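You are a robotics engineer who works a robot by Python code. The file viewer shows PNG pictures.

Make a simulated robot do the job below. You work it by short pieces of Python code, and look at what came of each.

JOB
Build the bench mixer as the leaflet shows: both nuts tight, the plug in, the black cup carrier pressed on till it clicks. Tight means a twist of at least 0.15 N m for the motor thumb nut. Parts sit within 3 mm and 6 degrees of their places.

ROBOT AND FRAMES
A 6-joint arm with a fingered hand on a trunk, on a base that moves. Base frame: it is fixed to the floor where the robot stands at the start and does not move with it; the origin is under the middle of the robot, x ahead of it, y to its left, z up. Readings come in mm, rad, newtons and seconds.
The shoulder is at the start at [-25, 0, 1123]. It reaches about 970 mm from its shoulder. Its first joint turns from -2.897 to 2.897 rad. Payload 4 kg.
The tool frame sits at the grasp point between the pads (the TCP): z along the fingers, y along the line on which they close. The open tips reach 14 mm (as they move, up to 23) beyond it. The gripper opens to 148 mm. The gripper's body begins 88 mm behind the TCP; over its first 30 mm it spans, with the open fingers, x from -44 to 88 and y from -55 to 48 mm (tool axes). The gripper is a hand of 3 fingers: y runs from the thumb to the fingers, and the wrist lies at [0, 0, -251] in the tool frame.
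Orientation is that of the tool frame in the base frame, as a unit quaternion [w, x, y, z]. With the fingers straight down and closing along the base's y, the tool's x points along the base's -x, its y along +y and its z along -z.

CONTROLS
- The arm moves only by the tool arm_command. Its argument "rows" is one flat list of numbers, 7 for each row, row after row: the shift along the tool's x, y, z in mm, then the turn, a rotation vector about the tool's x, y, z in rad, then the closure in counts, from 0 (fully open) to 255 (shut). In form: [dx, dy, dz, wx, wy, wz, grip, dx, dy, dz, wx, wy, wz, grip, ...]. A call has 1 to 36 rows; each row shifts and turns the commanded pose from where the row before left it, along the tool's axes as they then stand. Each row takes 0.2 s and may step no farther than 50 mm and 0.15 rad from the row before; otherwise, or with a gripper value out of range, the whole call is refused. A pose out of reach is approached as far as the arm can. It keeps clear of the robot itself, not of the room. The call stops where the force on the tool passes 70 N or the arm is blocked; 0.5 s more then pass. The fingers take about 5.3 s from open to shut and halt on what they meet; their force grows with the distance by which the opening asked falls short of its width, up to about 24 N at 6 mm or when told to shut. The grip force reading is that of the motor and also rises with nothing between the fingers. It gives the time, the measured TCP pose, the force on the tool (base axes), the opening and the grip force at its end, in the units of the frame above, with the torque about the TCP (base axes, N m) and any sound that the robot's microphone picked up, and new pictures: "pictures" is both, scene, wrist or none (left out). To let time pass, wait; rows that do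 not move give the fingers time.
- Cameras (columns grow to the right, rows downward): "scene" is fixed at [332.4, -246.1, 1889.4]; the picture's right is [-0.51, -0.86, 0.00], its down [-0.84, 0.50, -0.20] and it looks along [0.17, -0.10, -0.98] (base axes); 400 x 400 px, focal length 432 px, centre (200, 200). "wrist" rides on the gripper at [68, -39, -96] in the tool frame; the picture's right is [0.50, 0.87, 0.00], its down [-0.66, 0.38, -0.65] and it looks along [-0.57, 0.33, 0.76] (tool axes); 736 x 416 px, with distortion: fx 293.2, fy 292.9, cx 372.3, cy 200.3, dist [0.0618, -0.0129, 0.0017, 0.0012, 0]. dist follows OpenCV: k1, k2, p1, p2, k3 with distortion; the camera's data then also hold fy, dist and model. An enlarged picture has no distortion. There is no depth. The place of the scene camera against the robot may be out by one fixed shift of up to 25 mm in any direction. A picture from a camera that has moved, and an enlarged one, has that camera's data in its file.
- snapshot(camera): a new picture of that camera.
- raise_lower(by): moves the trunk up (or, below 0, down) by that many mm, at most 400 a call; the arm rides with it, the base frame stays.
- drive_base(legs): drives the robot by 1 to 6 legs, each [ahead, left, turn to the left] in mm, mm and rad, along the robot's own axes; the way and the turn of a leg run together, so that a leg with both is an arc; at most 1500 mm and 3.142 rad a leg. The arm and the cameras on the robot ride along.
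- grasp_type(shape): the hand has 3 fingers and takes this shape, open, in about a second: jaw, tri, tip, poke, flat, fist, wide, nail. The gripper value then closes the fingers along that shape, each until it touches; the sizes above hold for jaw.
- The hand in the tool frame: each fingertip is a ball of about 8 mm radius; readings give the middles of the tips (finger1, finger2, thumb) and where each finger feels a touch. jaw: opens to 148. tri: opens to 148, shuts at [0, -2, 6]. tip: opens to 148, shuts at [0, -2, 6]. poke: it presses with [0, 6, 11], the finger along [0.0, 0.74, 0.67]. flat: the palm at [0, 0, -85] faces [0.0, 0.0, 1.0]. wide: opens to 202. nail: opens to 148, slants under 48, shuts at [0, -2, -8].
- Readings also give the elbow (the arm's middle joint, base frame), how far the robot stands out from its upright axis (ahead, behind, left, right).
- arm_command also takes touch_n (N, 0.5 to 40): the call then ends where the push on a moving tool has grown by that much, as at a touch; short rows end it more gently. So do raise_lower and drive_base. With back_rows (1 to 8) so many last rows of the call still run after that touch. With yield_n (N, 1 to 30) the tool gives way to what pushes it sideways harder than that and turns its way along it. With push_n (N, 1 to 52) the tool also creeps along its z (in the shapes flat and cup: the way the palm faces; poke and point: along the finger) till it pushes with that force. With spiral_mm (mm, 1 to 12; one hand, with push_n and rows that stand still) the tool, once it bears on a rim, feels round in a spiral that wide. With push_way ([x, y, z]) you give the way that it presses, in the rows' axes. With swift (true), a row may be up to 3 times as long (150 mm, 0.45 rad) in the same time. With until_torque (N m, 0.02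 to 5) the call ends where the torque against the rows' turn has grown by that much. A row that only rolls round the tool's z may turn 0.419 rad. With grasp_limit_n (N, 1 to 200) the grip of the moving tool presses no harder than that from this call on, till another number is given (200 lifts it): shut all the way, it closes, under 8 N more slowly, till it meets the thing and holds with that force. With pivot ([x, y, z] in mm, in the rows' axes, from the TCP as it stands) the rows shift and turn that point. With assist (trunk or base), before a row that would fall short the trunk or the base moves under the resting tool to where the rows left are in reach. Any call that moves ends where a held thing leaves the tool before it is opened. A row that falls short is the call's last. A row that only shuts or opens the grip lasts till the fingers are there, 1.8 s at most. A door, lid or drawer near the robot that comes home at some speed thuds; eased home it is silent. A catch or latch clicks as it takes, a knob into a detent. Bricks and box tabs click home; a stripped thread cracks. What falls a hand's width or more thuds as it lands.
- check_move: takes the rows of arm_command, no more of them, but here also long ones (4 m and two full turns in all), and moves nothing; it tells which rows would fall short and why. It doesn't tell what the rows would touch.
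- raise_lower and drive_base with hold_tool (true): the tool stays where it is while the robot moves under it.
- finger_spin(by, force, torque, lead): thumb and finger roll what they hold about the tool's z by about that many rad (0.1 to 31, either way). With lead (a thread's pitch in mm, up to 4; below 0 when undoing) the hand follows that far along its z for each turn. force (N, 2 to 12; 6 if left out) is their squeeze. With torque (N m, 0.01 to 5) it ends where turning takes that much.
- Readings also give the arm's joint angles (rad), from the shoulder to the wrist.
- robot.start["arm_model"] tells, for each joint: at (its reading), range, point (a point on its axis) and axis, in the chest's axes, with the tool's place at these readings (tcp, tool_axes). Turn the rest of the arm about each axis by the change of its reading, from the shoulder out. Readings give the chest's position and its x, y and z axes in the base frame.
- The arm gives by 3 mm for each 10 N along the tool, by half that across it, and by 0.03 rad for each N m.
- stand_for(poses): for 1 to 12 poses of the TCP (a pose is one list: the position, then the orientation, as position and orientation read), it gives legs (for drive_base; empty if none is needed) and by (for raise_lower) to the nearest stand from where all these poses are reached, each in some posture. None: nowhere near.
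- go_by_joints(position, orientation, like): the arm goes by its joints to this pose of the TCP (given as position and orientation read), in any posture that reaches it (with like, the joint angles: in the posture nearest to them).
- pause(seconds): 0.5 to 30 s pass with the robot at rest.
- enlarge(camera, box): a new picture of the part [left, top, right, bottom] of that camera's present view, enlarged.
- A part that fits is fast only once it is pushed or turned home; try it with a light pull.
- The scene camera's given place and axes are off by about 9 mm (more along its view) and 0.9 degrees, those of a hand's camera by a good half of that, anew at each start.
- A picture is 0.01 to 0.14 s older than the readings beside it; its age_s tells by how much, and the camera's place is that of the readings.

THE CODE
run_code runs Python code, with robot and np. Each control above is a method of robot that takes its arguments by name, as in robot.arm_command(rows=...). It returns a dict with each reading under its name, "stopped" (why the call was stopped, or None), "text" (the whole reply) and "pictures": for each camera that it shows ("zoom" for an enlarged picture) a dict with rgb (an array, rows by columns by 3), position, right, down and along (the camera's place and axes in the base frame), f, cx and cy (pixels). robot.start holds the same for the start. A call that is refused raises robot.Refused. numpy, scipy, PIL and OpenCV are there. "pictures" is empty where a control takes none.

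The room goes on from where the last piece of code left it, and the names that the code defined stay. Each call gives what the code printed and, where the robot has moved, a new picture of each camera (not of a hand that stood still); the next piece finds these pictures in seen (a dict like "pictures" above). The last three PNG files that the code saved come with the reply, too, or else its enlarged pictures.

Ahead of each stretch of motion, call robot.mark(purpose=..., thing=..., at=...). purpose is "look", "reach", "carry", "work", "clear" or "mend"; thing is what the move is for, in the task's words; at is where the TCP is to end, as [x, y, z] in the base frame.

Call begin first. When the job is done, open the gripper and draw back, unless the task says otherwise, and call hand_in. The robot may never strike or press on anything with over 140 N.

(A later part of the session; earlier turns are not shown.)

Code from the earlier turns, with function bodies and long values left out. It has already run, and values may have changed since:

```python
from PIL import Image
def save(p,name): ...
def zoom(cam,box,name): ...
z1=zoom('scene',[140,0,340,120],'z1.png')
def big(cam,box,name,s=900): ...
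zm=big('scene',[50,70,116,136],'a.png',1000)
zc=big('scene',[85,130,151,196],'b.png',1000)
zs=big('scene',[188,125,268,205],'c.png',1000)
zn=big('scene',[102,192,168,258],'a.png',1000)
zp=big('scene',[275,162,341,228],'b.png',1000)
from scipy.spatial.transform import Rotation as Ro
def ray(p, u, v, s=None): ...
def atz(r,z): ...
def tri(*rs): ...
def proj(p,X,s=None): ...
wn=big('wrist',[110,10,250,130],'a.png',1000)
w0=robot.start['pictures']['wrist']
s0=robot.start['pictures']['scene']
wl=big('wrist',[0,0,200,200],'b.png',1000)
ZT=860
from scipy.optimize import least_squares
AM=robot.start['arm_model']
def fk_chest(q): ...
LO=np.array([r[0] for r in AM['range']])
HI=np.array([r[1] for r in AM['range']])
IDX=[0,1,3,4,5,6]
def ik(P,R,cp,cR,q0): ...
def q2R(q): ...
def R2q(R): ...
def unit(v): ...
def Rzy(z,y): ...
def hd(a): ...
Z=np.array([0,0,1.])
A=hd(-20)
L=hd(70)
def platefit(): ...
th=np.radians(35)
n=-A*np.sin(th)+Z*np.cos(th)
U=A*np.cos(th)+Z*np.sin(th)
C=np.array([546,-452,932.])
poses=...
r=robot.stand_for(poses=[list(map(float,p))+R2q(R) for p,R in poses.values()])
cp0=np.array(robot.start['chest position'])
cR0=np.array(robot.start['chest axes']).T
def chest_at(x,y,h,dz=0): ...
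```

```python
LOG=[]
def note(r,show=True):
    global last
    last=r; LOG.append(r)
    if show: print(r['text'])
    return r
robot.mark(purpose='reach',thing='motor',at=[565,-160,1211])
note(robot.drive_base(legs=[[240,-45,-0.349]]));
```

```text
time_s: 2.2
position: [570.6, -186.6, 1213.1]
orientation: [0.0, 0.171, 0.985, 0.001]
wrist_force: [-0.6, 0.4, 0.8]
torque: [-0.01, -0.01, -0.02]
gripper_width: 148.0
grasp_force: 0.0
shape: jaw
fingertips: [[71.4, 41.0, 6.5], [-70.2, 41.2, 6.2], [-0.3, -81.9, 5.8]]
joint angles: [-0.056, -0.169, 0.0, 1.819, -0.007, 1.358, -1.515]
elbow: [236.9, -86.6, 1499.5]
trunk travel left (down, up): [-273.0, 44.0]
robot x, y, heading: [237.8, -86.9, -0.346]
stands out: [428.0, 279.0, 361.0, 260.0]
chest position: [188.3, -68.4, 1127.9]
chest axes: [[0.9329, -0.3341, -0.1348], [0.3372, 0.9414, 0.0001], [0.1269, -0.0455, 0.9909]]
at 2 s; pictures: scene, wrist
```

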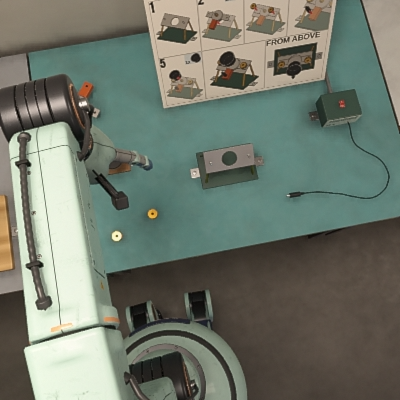

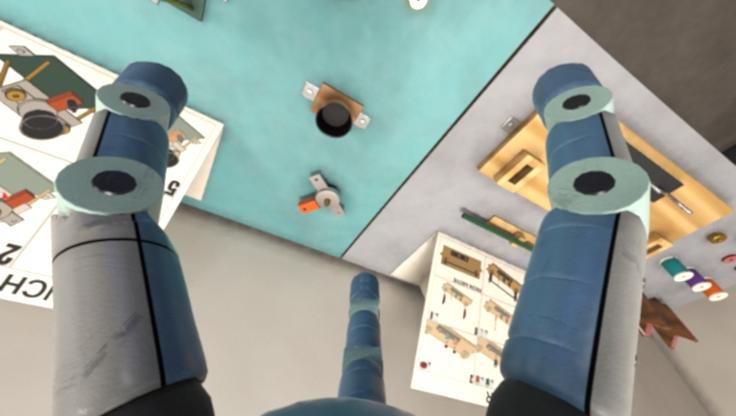

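```python
def wbox(u,v,w=123):
    h=w*416/736
    l=min(max(u-w/2,0),736-w); t=min(max(v-h/2,0),416-h)
    return [float(l),float(t),float(l+w),float(t+h)]
def wz(u,v,name,w=123,s=1472):
    p=big('wrist',wbox(u,v,w),name,s); p['S']=s; p['tcp']=np.array(last['position']); p['R']=q2R(last['orientation']); return p
m1=wz(322,195,'a.png'); c1=wz(336,110,'b.png'); l1=wz(110,180,'c.png',500)
print({k:v for k,v in m1.items() if k!='rgb'})
```

```text
{'position': array([ 493. , -200.9, 1309.6]), 'right': array([-0.179,  0.984,  0.001]), 'down': array([0.745, 0.135, 0.654]), 'along': array([ 0.643,  0.118, -0.757]), 'f': 1752.7, 'cx': 666.4, 'cy': 239.8, 'age_s': 0.023, 'S': 1472, 'tcp': array([ 570.6, -186.6, 1213.1]), 'R': array([[-0.941,  0.337,  0.   ],
       [ 0.337,  0.941,  0.002],
       [ 0.   ,  0.002, -1.   ]])}
at 2 s; pictures: a.png, b.png, c.png
```

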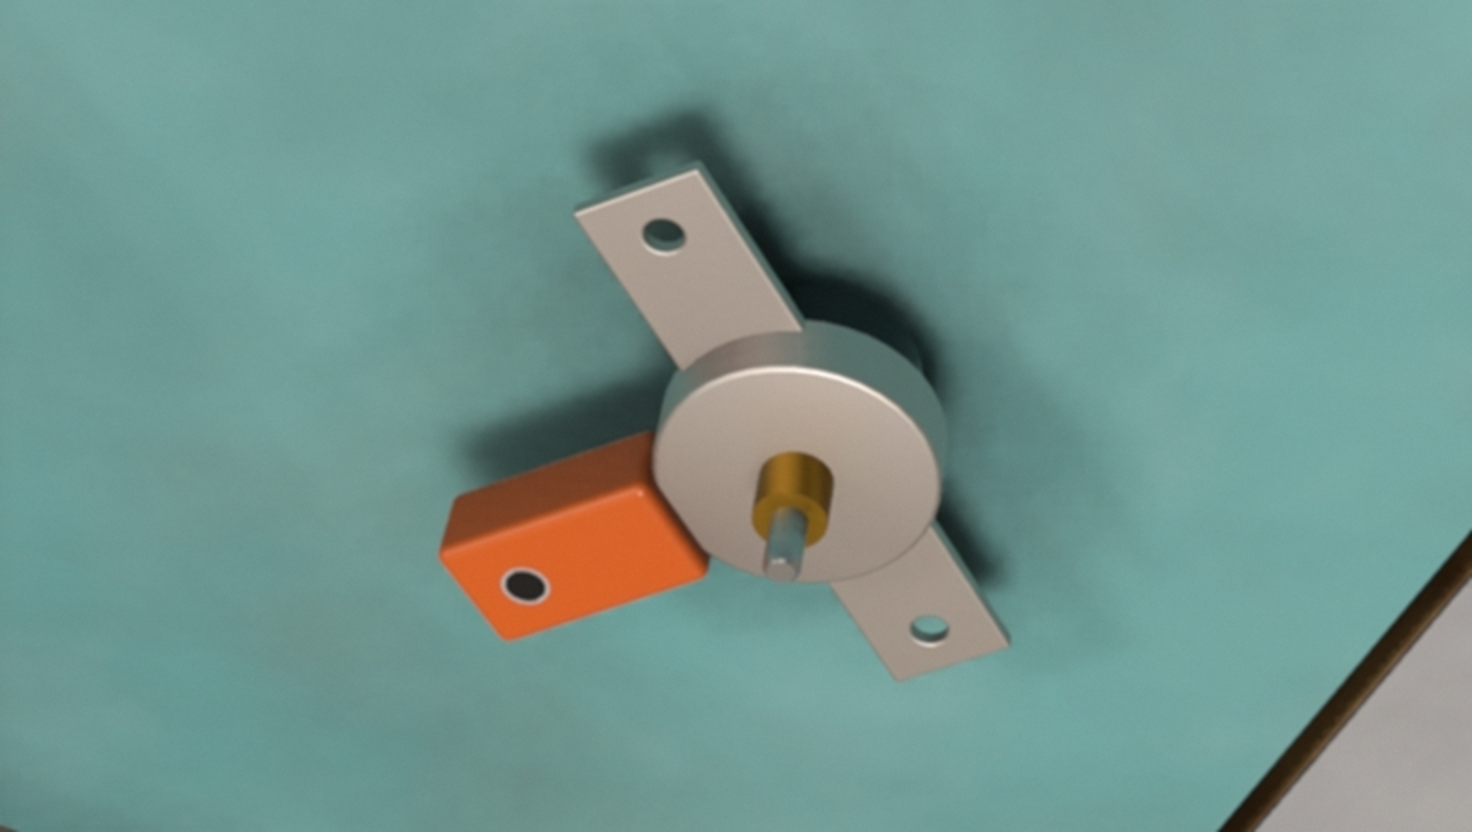

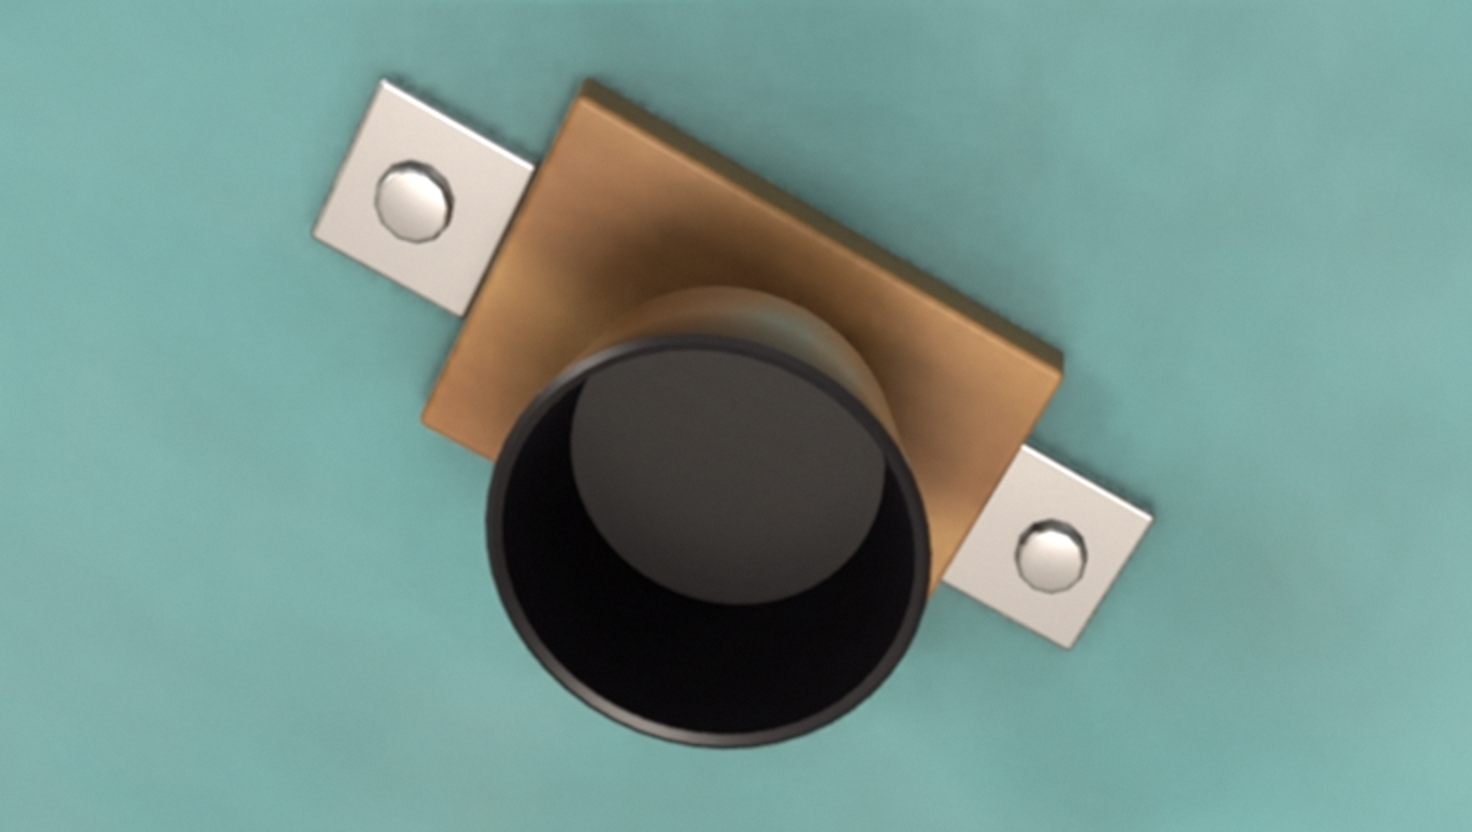

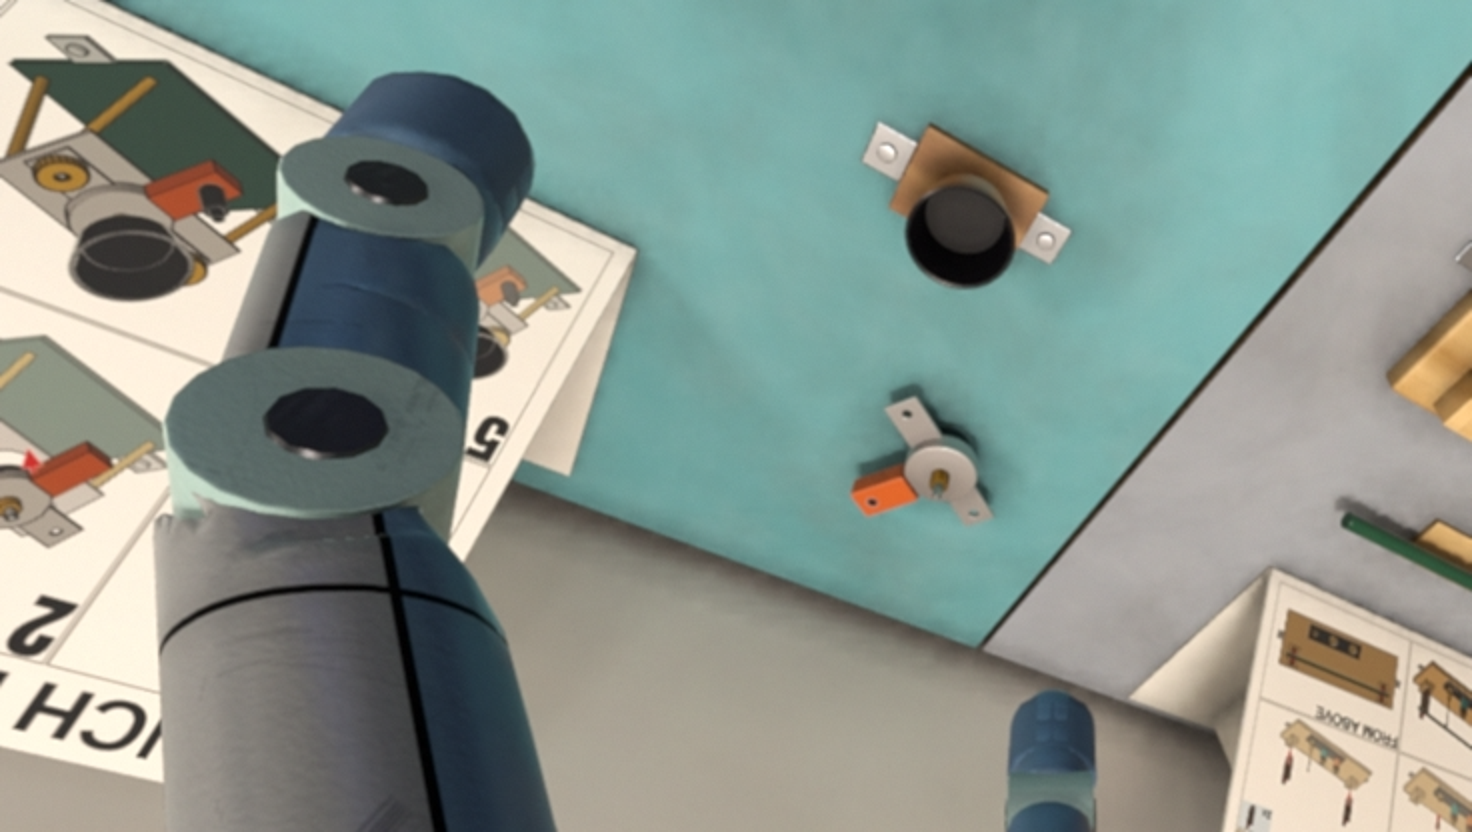

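```python
OBS=[]
def ob(p,cam,s,**kw):
    for k,uv in kw.items(): OBS.append((p,cam,s,k,np.array(uv,float)))
ob(zn,'s',1000,nut1=(768,330),nut2=(223,668))
ob(wn,'w',1000,nut1=(311,211),nut2=(667,378))
ob(zs,'s',1000,sbL=(83,597),sbR=(895,446),stL=(291,493),stR=(775,404),pBL=(193,347),pBR=(807,233),pFR=(833,494),pFL=(231,604))
ob(wl,'w',1000,sbL=(90,55),cbL=(525,458))
ob(zc,'s',1000,cbL=(173,561),cbR=(745,457))
ob(c1,'w',1472,cbL=(1051,559),cbR=(412,203))
ob(zm,'s',1000,mhA=(196,423),mhB=(680,643),msock=(557,245),mshaft=(386,455))
ob(m1,'w',1472,mhA=(929,631),mhB=(664,237),msock=(525,586),mshaft=(780,569))
CAL={'s':np.zeros(6),'w':np.zeros(6)}; PT={}; VD={}
def cor(p,d):
    q=dict(p); M=np.c_[p['right'],p['down'],p['along']]
    u_,_,v_=np.linalg.svd(M); M=u_@v_
    q['position']=np.array(p['position'])+M@d[:3]; M=M@Ro.from_rotvec(d[3:]).as_matrix()
    q['right'],q['down'],q['along']=M.T
    return q
def vkey(p): return tuple(np.round(p['position'],1))
def ba(show=True):
    names=sorted({o[3] for o in OBS if len({vkey(x[0]) for x in OBS if x[3]==o[3]})>1})
    views=sorted({vkey(o[0]) for o in OBS if o[1]=='w'})
    x0=[CAL['s'],CAL['w']]
    for nme in names: x0.append(tri(*[ray(cor(o[0],CAL[o[1]]),*o[4],o[2]) for o in OBS if o[3]==nme])[0])
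    x0=np.r_[np.concatenate(x0),np.zeros(6*len(views))]; N=12+3*len(names)
    ol=[o for o in OBS if o[3] in names]
    def f(x,det=False):
        r=[]; cache={}
        for p,cam,s,k,uv in ol:
            if id(p) not in cache:
                if cam=='s': d=x[:6]
                else:
                    j=N+6*views.index(vkey(p)); d=x[6:12]+x[j:j+6]
                cache[id(p)]=cor(p,d)
            i=12+3*names.index(k)
            r+=list((proj(cache[id(p)],x[i:i+3],s)-uv)/1.2)
        if det: return np.array(r).reshape(-1,2)*1.2
        return np.r_[r,x[:3]/15,x[3:6]/.012,x[6:9]/3.5,x[9:12]/.006,(x[N:].reshape(-1,6)/[.2,.2,.2,.0007,.0007,.0007]).ravel()]
    s=least_squares(f,x0,x_scale='jac'); x=s.x
    sd=np.sqrt(np.diag(np.linalg.inv(s.jac.T@s.jac)))
    CAL['s']=x[:6]; CAL['w']=x[6:12]
    for i,k in enumerate(names): PT[k]=x[12+3*i:15+3*i]
    for j,v in enumerate(views): VD[v]=x[N+6*j:N+6*j+6]
    if show:
        print('cost',s.cost*2,'n',len(ol)*2-3*len(names)); print('scene',x[:3],x[3:6]*1e3); print('wrist',x[6:9],x[9:12]*1e3,'sd',sd[6:9],sd[9:12]*1e3)
        for i,k in enumerate(names): print(k,PT[k],sd[12+3*i:15+3*i])
        for o,e in zip(ol,f(x,True)):
            if np.abs(e).max()>2.5: print('  res',o[1],o[3],vkey(o[0]),e)
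ba()
def W(p): return cor(p,CAL['w'])
def S(p): return cor(p,CAL['s'])
```

```text
cost 3.9404405132258304 n 11
scene [-4.755  2.849  6.375] [-2.165  2.867 17.395]
wrist [ 1.313 -0.278 -0.728] [0.351 0.98  0.096] sd [3.045 3.335 3.413] [5.634 4.762 3.35 ]
cbL [ 709.176 -175.525  862.145] [5.    4.107 4.924]
cbR [ 674.04  -262.691  866.211] [4.888 3.693 5.875]
mhA [ 901.208 -192.903  881.16 ] [6.14  4.545 5.435]
mhB [ 825.425 -241.422  882.155] [5.581 4.157 5.111]
mshaft [ 863.287 -217.329  911.527] [5.737 4.298 4.844]
msock [ 889.645 -258.02   895.041] [5.957 4.29  5.206]
nut1 [ 534.64  -233.491  872.592] [4.067 3.44  4.777]
nut2 [ 533.681 -134.697  872.079] [4.183 3.827 4.557]
sbL [ 568.979 -371.508  866.325] [4.176 3.176 5.406]
at 2 s; pictures: none, as the robot has not moved
```

```python
from scipy.spatial.transform import Slerp
GRIP=0
def pose(): return np.array(last['position'],float),q2R(last['orientation'])
def path(wps,g=None,step=42,astep=.135,start=None,ease=True,blend=True):
    # wps: list of (P,R); returns poses, rows
    P0,R0=start or pose()
    pts=[(P0,R0)]+[(np.array(p,float),(R if R is not None else None)) for p,R in wps]
    for i in range(1,len(pts)):
        if pts[i][1] is None: pts[i]=(pts[i][0],pts[i-1][1])
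    c=[0]
    for a,b in zip(pts,pts[1:]):
        c.append(c[-1]+max(np.linalg.norm(b[0]-a[0])/step,Ro.from_matrix(a[1].T@b[1]).magnitude()/astep,1e-3))
    c=np.array(c); T=c[-1]
    n=max(1,int(np.ceil(T+(1 if ease and T>1.5 else 0))))
    w=np.ones(n)
    if ease and T>1.5: w[0]=w[-1]=.5
    ts=np.cumsum(w)/w.sum()*T; ts[-1]=T
    sl=Slerp(c,Ro.from_matrix([p[1] for p in pts])); PP=np.array([p[0] for p in pts])
    out=[(np.array([np.interp(t,c,PP[:,k]) for k in range(3)]),sl(min(t,T)).as_matrix()) for t in ts]
    rows=[]; p,R=P0,R0; g=GRIP if g is None else g
    for q,Q in out:
        rows+=list(R.T@(q-p))+list(Ro.from_matrix(R.T@Q).as_rotvec())+[g]; p,R=q,Q
    return out,[float(x) for x in rows]
def joints(out):
    q=np.array(last['joint angles']); cp=np.array(last['chest position']); cR=np.array(last['chest axes']).T
    for p,R in out:
        q,e=ik(p,R,cp,cR,q); print(p,q,round(e,1),'LIM' if ((q<LO-1e-6)|(q>HI+1e-6)).any() else '')
def go(wps,g=None,step=42,astep=.135,show=True,ease=True,hold=0,start=None,**kw):
    global GRIP
    out,rows=path(wps,g,step,astep,ease=ease,start=start)
    if g is not None: GRIP=g
    rows+=[0,0,0,0,0,0,GRIP]*hold
    return note(robot.arm_command(rows=rows,**kw),show)
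def chk(wps,**kw):
    out,rows=path(wps,**kw); joints(out); print(len(out),robot.check_move(rows=rows)['text'])
mc=(PT['mhA']+PT['mhB'])/2; e=unit((PT['mhA']-PT['mhB'])*[1,1,0]); my=np.cross(e,Z); print(my)
Rm=Rzy(-Z,my)
P1=np.array([770,-195,1085.]); R1=Rzy(-Z,hd(-15))
chk([(P1,R1),(np.r_[mc[:2],965],Rm),(np.r_[mc[:2],893],Rm)])
robot.mark(purpose='reach',thing='motor',at=[863,-217,893])
go([(P1,R1)],g=110);
```

```text
[ 0.539 -0.842  0.   ]
[ 579.269 -186.965 1207.53 ] [-0.06  -0.147  0.     1.809 -0.006  1.345 -1.445] 0.0 
[ 596.608 -187.696 1196.391] [-0.072 -0.098  0.     1.787 -0.008  1.318 -1.304] 0.0 
[ 613.947 -188.426 1185.252] [-0.082 -0.049  0.     1.762 -0.01   1.294 -1.163] 0.0 
[ 631.286 -189.157 1174.113] [-0.092  0.     0.     1.733 -0.012  1.273 -1.023] 0.0 
[ 648.625 -189.887 1162.974] [-0.101  0.05   0.     1.702 -0.013  1.255 -0.884] 0.0 
[ 665.964 -190.617 1151.835] [-0.109  0.101  0.     1.667 -0.014  1.239 -0.746] 0.0 
[ 683.303 -191.348 1140.696] [-0.116  0.152  0.     1.628 -0.016  1.226 -0.609] 0.0 
[ 700.642 -192.078 1129.557] [-0.123  0.204  0.     1.586 -0.017  1.217 -0.472] 0.0 
[ 717.981 -192.809 1118.418] [-0.129  0.257  0.     1.54  -0.018  1.21  -0.336] 0.0 
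[ 735.32  -193.539 1107.279] [-0.135  0.31   0.     1.491 -0.019  1.206 -0.201] 0.0 
[ 752.659 -194.27  1096.14 ] [-0.14   0.365  0.     1.437 -0.02   1.206 -0.066] 0.0 
[ 769.998 -195.    1085.001] [-0.145  0.42   0.     1.378 -0.021  1.21   0.069] 0.0 
[ 786.335 -198.879 1063.995] [-0.143  0.483  0.     1.333 -0.021  1.192  0.197] 0.0 
[ 802.671 -202.759 1042.987] [-0.141  0.548  0.     1.28  -0.021  1.179  0.325] 0.0 
[ 819.007 -206.639 1021.98 ] [-0.14   0.616  0.     1.219 -0.021  1.172  0.453] 0.0 
[ 835.343 -210.519 1000.972] [-0.138  0.687  0.     1.149 -0.02   1.171  0.581] 0.0 
[ 851.679 -214.398  979.965] [-0.137  0.762  0.     1.068 -0.02   1.177  0.709] 0.0 
[ 863.316 -217.162  953.415] [-0.136  0.831  0.     1.013 -0.02   1.164  0.8  ] 0.0 
[ 863.316 -217.162  913.138] [-0.135  0.879  0.     1.038 -0.021  1.091  0.801] 0.0 
[ 863.316 -217.162  893.   ] [-0.134  0.906  0.     1.044 -0.021  1.057  0.801] 0.0 
20 every row is in reach
fingertips at the last pose, as now bent (base frame): [[944.0, -214.0, 887.0], [824.0, -291.0, 887.0], [818.0, -149.0, 887.0]]
time_s: 5.3
position: [767.8, -196.6, 1083.7]
orientation: [0.0, 0.792, 0.611, -0.003]
wrist_force: [-0.8, 0.0, 0.1]
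torque: [-0.01, 0.02, -0.02]
gripper_width: 83.4
grasp_force: 0.0
shape: jaw
fingertips: [[43.0, 25.1, 5.8], [-42.3, 25.4, 6.5], [-0.1, -50.4, 6.3]]
joint angles: [-0.145, 0.421, 0.0, 1.379, -0.024, 1.211, 0.066]
elbow: [438.0, -131.2, 1421.2]
joints allow a turn about the tool's z of: [2.793, -2.967]
trunk travel left (down, up): [-273.0, 44.0]
robot x, y, heading: [238.1, -87.1, -0.346]
stands out: [588.0, 279.0, 361.0, 260.0]
chest position: [188.0, -68.3, 1127.9]
chest axes: [[0.9329, -0.3343, -0.1342], [0.3374, 0.9414, 0.0], [0.1263, -0.0453, 0.991]]
at 5 s; pictures: scene, wrist
```

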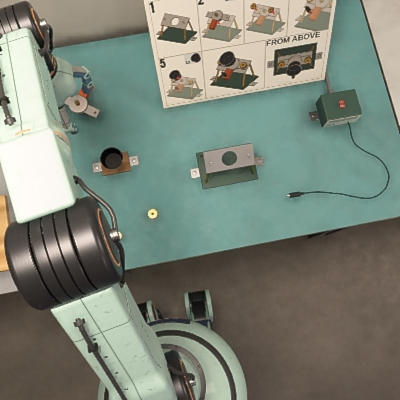

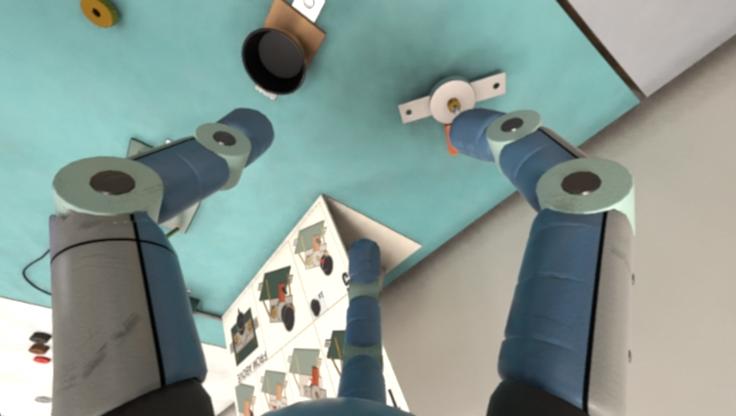

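```python
m2=wz(453,99,'a.png',135); c2=wz(290,48,'b.png',180); n2=wz(99,12,'c.png')
for p in (m2,c2,n2): print({k:proj(W(p),PT[k],1472).round() for k in PT})
```

```text
{'cbL': array([-748., -615.]), 'cbR': array([-1239.,   301.]), 'mhA': array([1263.,  284.]), 'mhB': array([309., 562.]), 'mshaft': array([842., 564.]), 'msock': array([860., 926.]), 'nut1': array([-2956.,  -455.]), 'nut2': array([-3421., -2187.]), 'sbL': array([-2228.,   980.])}
{'cbL': array([940.,  18.]), 'cbR': array([566., 715.]), 'mhA': array([2471.,  702.]), 'mhB': array([1745.,  914.]), 'mshaft': array([2151.,  915.]), 'msock': array([2164., 1191.]), 'nut1': array([-742.,  140.]), 'nut2': array([-1095., -1179.]), 'sbL': array([-187., 1233.])}
{'cbL': array([3229.,  -17.]), 'cbR': array([2683., 1002.]), 'mhA': array([5466.,  983.]), 'mhB': array([4406., 1292.]), 'mshaft': array([4998., 1295.]), 'msock': array([5018., 1697.]), 'nut1': array([772., 161.]), 'nut2': array([  255., -1766.]), 'sbL': array([1583., 1758.])}
at 5 s; pictures: a.png, b.png, c.png
```

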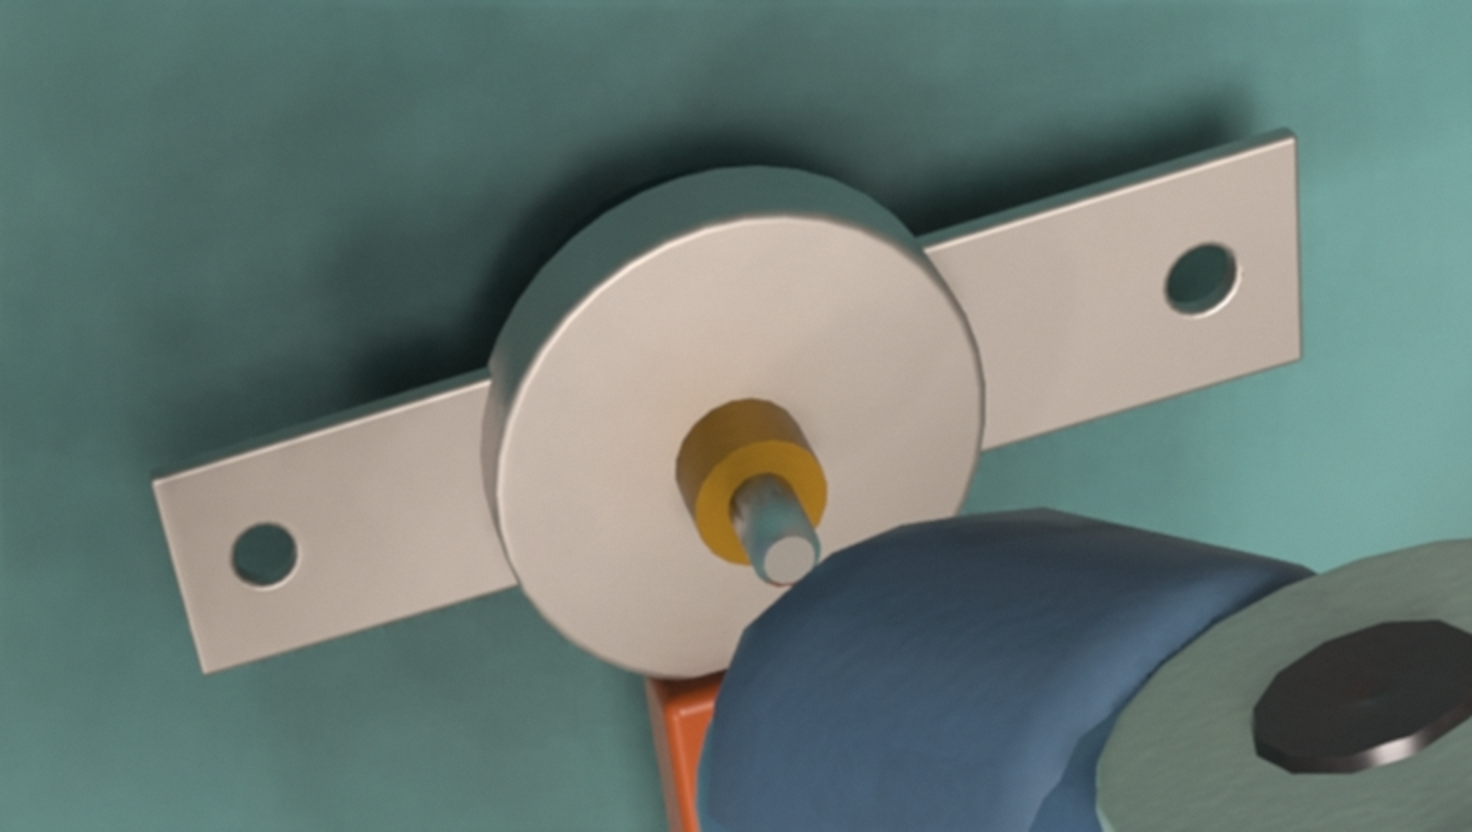

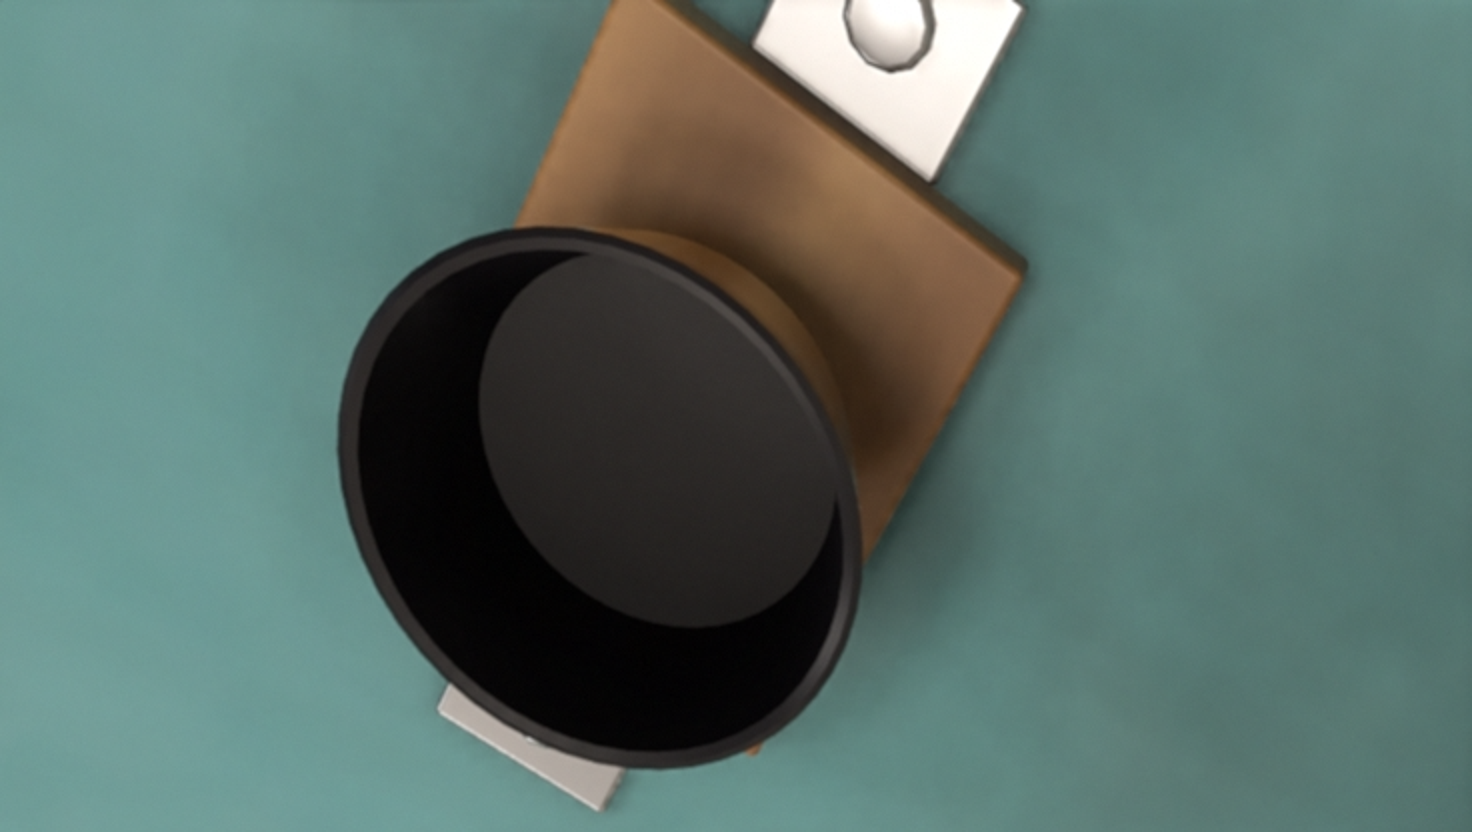

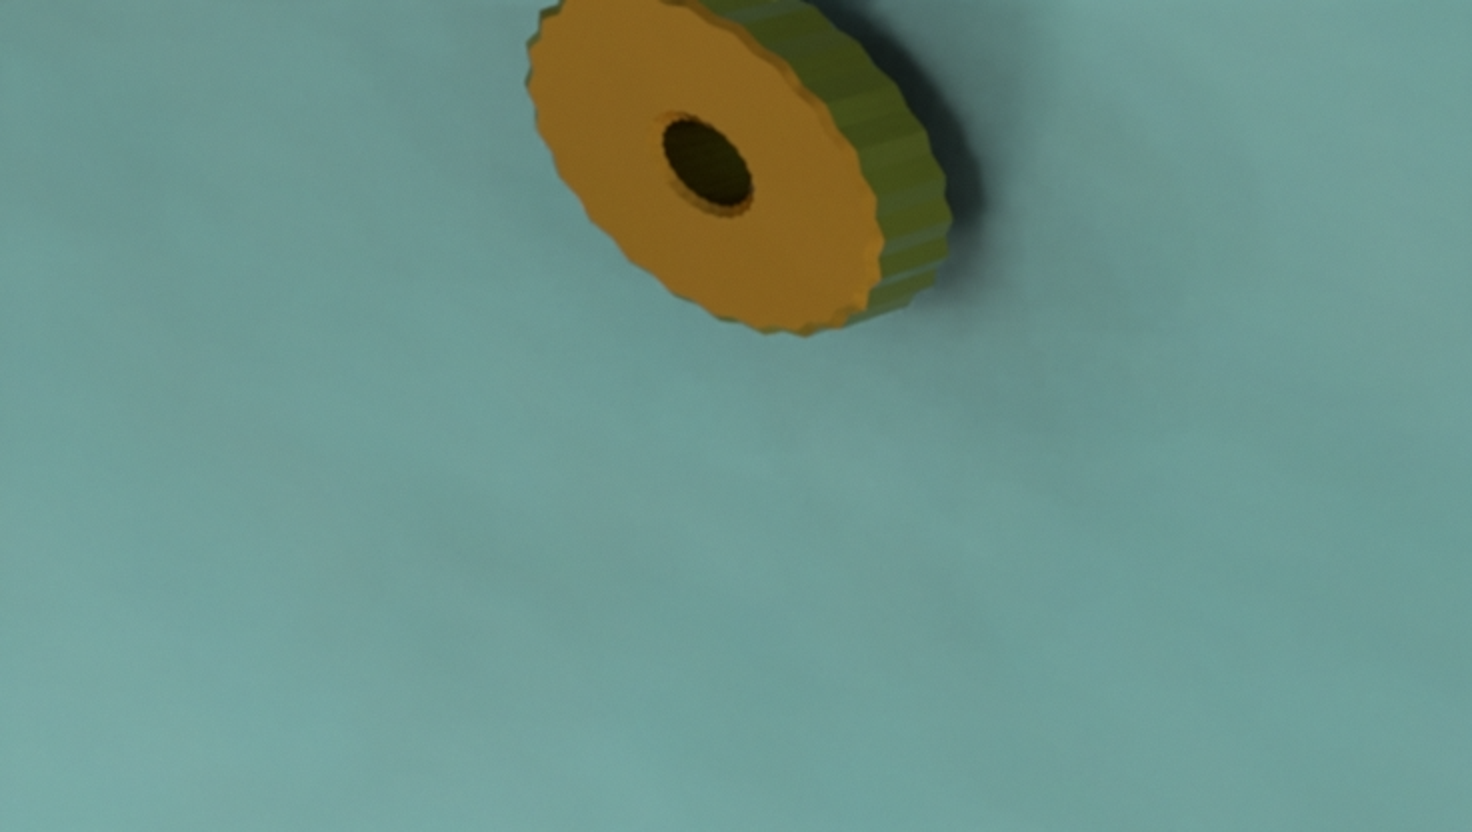

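```python
ob(m2,'w',1472,mhA=(1203,279),mhB=(265,556),mshaft=(789,560))
ob(n2,'w',1472,nut1=(705,164))
ob(c2,'w',1472,cbL=(888,21))
ba()
```

```text
cost 10.463306094342897 n 21
scene [-8.166  1.712  4.73 ] [-6.264  7.096 13.437]
wrist [ 2.082 -1.736 -1.878] [ 3.597  4.4   -0.962] sd [1.235 2.495 2.73 ] [2.61  3.012 2.189]
cbL [ 704.666 -174.075  862.868] [0.579 0.715 3.594]
cbR [ 670.821 -261.274  864.683] [1.125 0.576 4.482]
mhA [ 896.983 -190.695  880.031] [1.075 1.003 3.723]
mhB [ 822.416 -239.467  879.923] [0.79  0.791 3.622]
mshaft [ 859.884 -215.306  910.041] [0.926 0.884 3.621]
msock [ 886.232 -255.866  893.372] [1.212 0.902 3.772]
nut1 [ 531.072 -232.4    872.47 ] [0.526 0.479 3.627]
nut2 [ 529.611 -133.7    872.658] [0.801 0.646 3.631]
sbL [ 566.013 -370.552  865.54 ] [0.624 0.677 4.025]
at 5 s; pictures: none, as the robot has not moved
```

```python
mc=(PT['mhA']+PT['mhB'])/2; e=unit((PT['mhA']-PT['mhB'])*[1,1,0]); my=np.cross(e,Z); Rm=Rzy(-Z,my)
def gw(w): return int(round((148-w)/.583))
robot.mark(purpose='reach',thing='motor',at=[860,-215,893])
go([(np.r_[mc[:2],965],Rm),(np.r_[mc[:2],935],Rm)],g=gw(62));
```

```text
time_s: 7.3
position: [859.6, -214.1, 936.9]
orientation: [0.001, 0.959, 0.282, 0.003]
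wrist_force: [-1.4, -0.8, 0.0]
torque: [-0.07, -0.02, -0.06]
gripper_width: 61.8
grasp_force: 0.0
shape: jaw
fingertips: [[34.1, 19.2, 6.2], [-32.9, 19.2, 6.2], [-0.6, -38.6, 5.6]]
joint angles: [-0.141, 0.833, 0.0, 1.059, -0.021, 1.112, 0.803]
elbow: [538.6, -150.3, 1305.3]
joints allow a turn about the tool's z of: [2.094, -3.665]
trunk travel left (down, up): [-273.0, 44.0]
robot x, y, heading: [238.1, -87.1, -0.346]
stands out: [698.0, 279.0, 361.0, 260.0]
chest position: [188.2, -68.2, 1127.8]
chest axes: [[0.9328, -0.3343, -0.1343], [0.3374, 0.9414, -0.0001], [0.1265, -0.0453, 0.9909]]
at 7 s; pictures: scene, wrist
```

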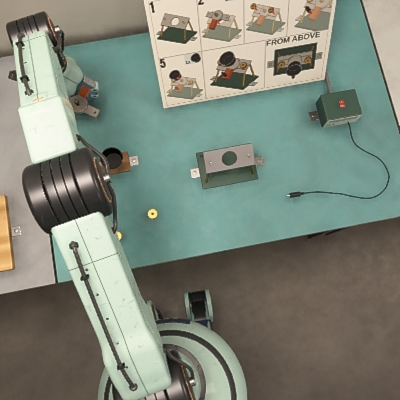

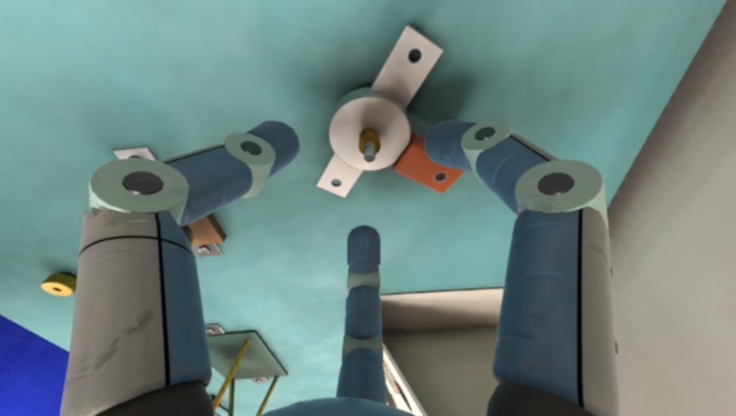

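```python
m3=wz(390,112,'a.png',330); n3=wz(60,287,'b.png'); s3=wz(240,355,'c.png',160)
for p in (m3,n3,s3): print({k:proj(W(p),PT[k],1472).round() for k in PT})
```

```text
{'cbL': array([-377.,  662.]), 'cbR': array([ -97., 1058.]), 'mhA': array([842., 195.]), 'mhB': array([493., 752.]), 'mshaft': array([644., 646.]), 'msock': array([961., 728.]), 'nut1': array([-701., 1204.]), 'nut2': array([-1322.,   913.]), 'sbL': array([ -63., 1407.])}
{'cbL': array([1551., -987.]), 'cbR': array([2305.,   81.]), 'mhA': array([ 4838., -2248.]), 'mhB': array([3897., -743.]), 'mshaft': array([ 4303., -1031.]), 'msock': array([5159., -809.]), 'nut1': array([676., 476.]), 'nut2': array([-998., -311.]), 'sbL': array([2396., 1021.])}
{'cbL': array([ -208., -1298.]), 'cbR': array([ 371., -477.]), 'mhA': array([ 2317., -2266.]), 'mhB': array([ 1594., -1110.]), 'mshaft': array([ 1905., -1332.]), 'msock': array([ 2563., -1161.]), 'nut1': array([-880., -174.]), 'nut2': array([-2166.,  -779.]), 'sbL': array([441., 245.])}
at 7 s; pictures: a.png, b.png, c.png
```

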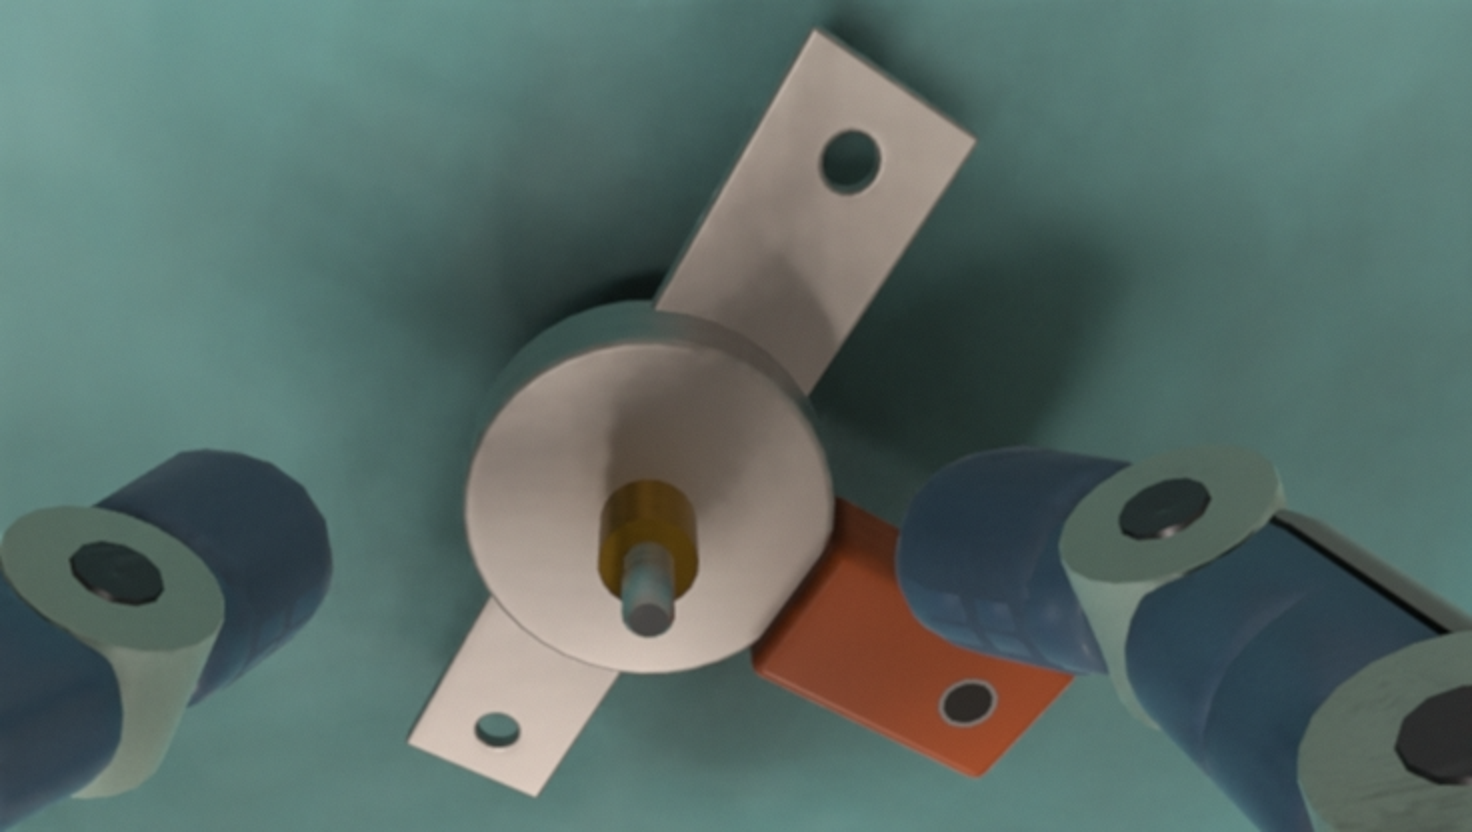

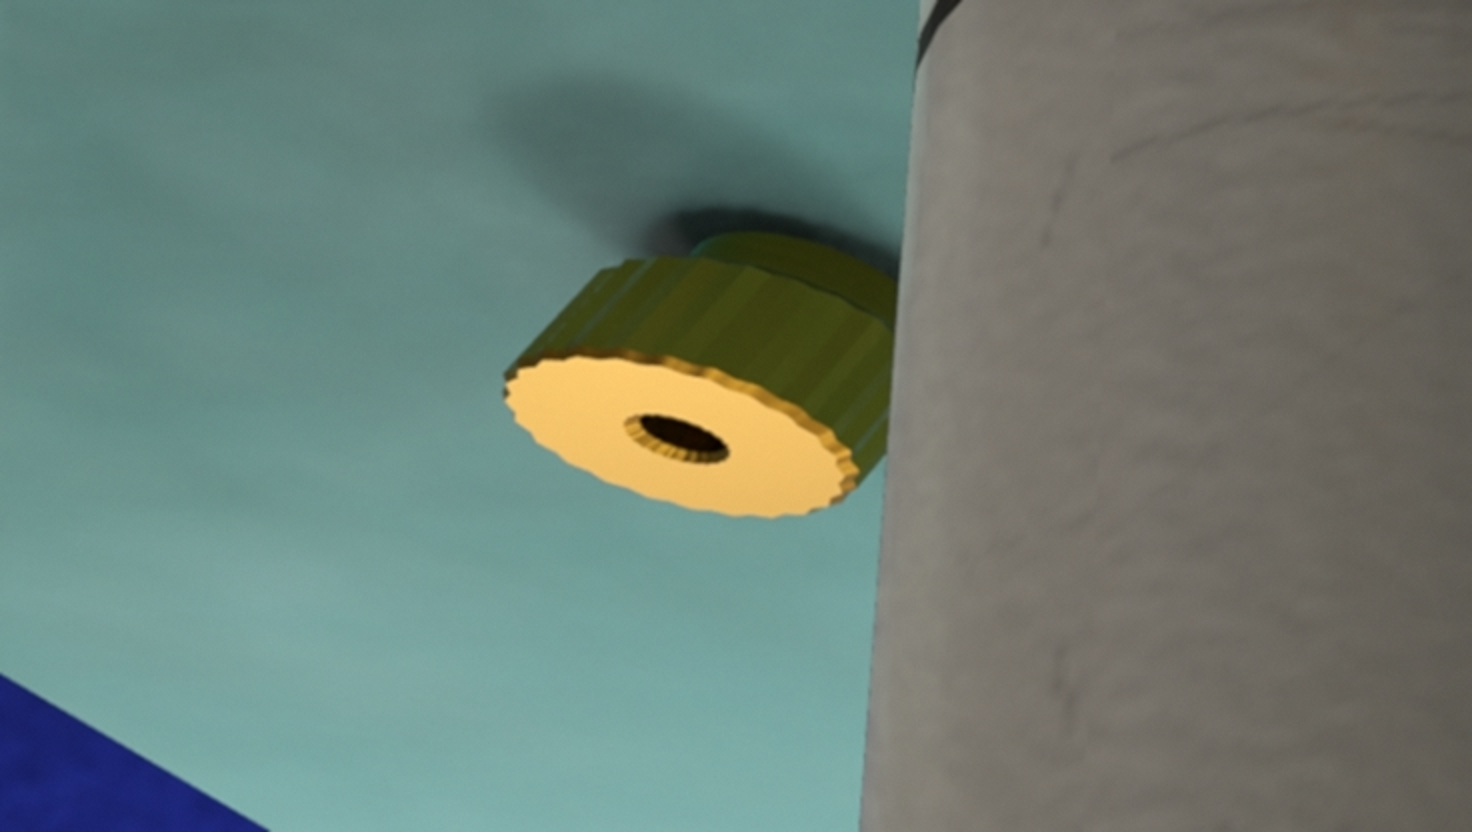

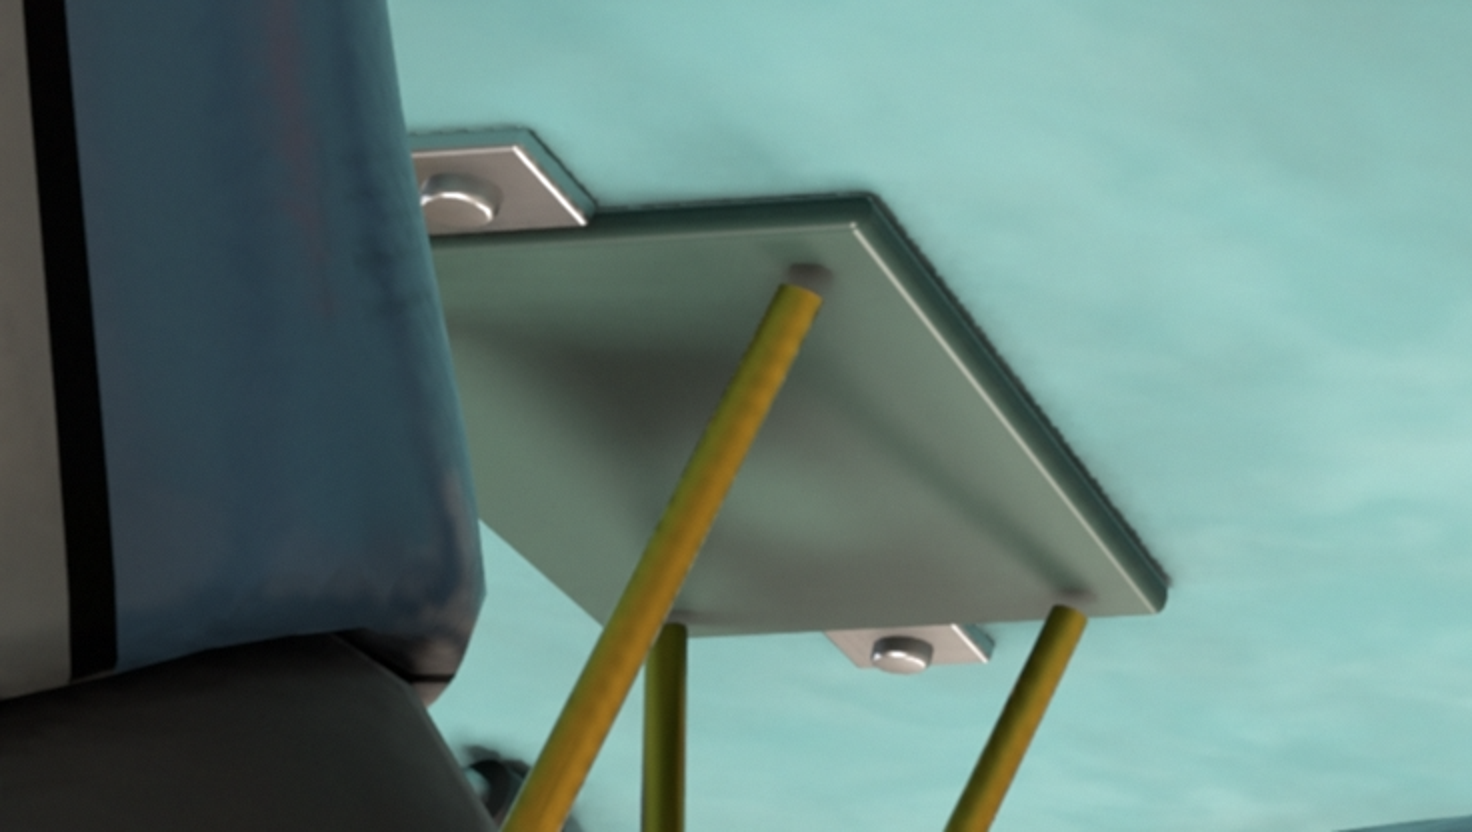

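```python
ob(m3,'w',1472,mhA=(850,162),mhB=(497.5,731),mshaft=(650,620),msock=(968,703))
ob(n3,'w',1472,nut1=(677,439))
ob(s3,'w',1472,sbL=(456,211),sbR=(900,664))
ba()
from PIL import ImageDraw
def circ(c,n,r,k=48):
    n=unit(n); a=unit(np.cross(n,[.3,.5,.81])); b=np.cross(n,a)
    return [np.array(c)+r*(a*np.cos(t)+b*np.sin(t)) for t in np.linspace(0,2*np.pi,k)]
def overlay(p,curves,name,s=1472,pc=None):
    im=Image.fromarray(np.asarray(p['rgb']).astype('uint8')); k=s/max(im.size)
    im=im.resize((int(im.size[0]*k),int(im.size[1]*k)),Image.BICUBIC); d=ImageDraw.Draw(im)
    pc=pc or W(p)
    for cv in curves: d.line([tuple(proj(pc,X,s)) for X in cv],fill=(255,0,0),width=1)
    im.save(name)
def tipcirc(p,r=8):
    P,R=pose(); return [circ(P+R@np.array(t),P+R@np.array(t)-W(p)['position'],r) for t in last['fingertips']]
mc=(PT['mhA']+PT['mhB'])/2
def fitcirc(views,n,x0):
    def f(x):
        r=[]
        for p,s,pts in views:
            for uv in pts:
                o,d=ray(p,*uv,s); X=o+d*((x[:3]-o)@n)/(d@n); r.append(np.linalg.norm(X-x[:3])-x[3])
        return r
    s=least_squares(f,x0); return s.x,np.abs(s.fun).max()
bt=fitcirc([(W(m3),1472,[(650,343),(467,505),(833,505),(645,673)]),(W(m2),1472,[(770,216),(499,490),(983,400),(670,679)]),(W(m1),1472,[(785,367),(654,460),(940,490),(810,583)])],Z,[860,-215,890,22]); print(bt)
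overlay(m3,tipcirc(m3)+[circ(bt[0][:3],Z,bt[0][3])],'a.png')
wv=robot.snapshot(camera='wrist')['pictures']['wrist']
f3=wz(365,200,'b.png',300); overlay(f3,tipcirc(f3),'b.png')
```

```text
cost 34.229623182345385 n 34
scene [-12.421   0.436  -3.196] [-7.573 11.834 12.502]
wrist [ 3.643 -1.615 -2.308] [ 3.807  4.531 -0.946] sd [0.702 2.281 2.621] [1.125 1.953 1.394]
cbL [ 706.013 -173.175  860.411] [0.379 0.402 3.472]
cbR [ 672.882 -261.274  859.803] [0.918 0.388 4.156]
mhA [ 900.317 -189.96   876.936] [0.509 0.642 3.51 ]
mhB [ 824.866 -239.141  877.289] [0.392 0.504 3.472]
mshaft [ 862.577 -214.785  907.888] [0.446 0.563 3.466]
msock [ 889.463 -255.679  890.562] [0.485 0.602 3.479]
nut1 [ 531.147 -231.971  870.168] [0.409 0.336 3.474]
nut2 [ 529.452 -132.538  871.058] [0.649 0.409 3.583]
sbL [ 566.939 -371.871  861.445] [0.426 0.399 3.478]
sbR [ 509.028 -525.489  860.701] [0.656 0.702 3.504]
(array([ 862.538, -214.661,  885.578,   22.632]), np.float64(1.1043309950800513))
at 7 s; pictures: a.png, b.png
```

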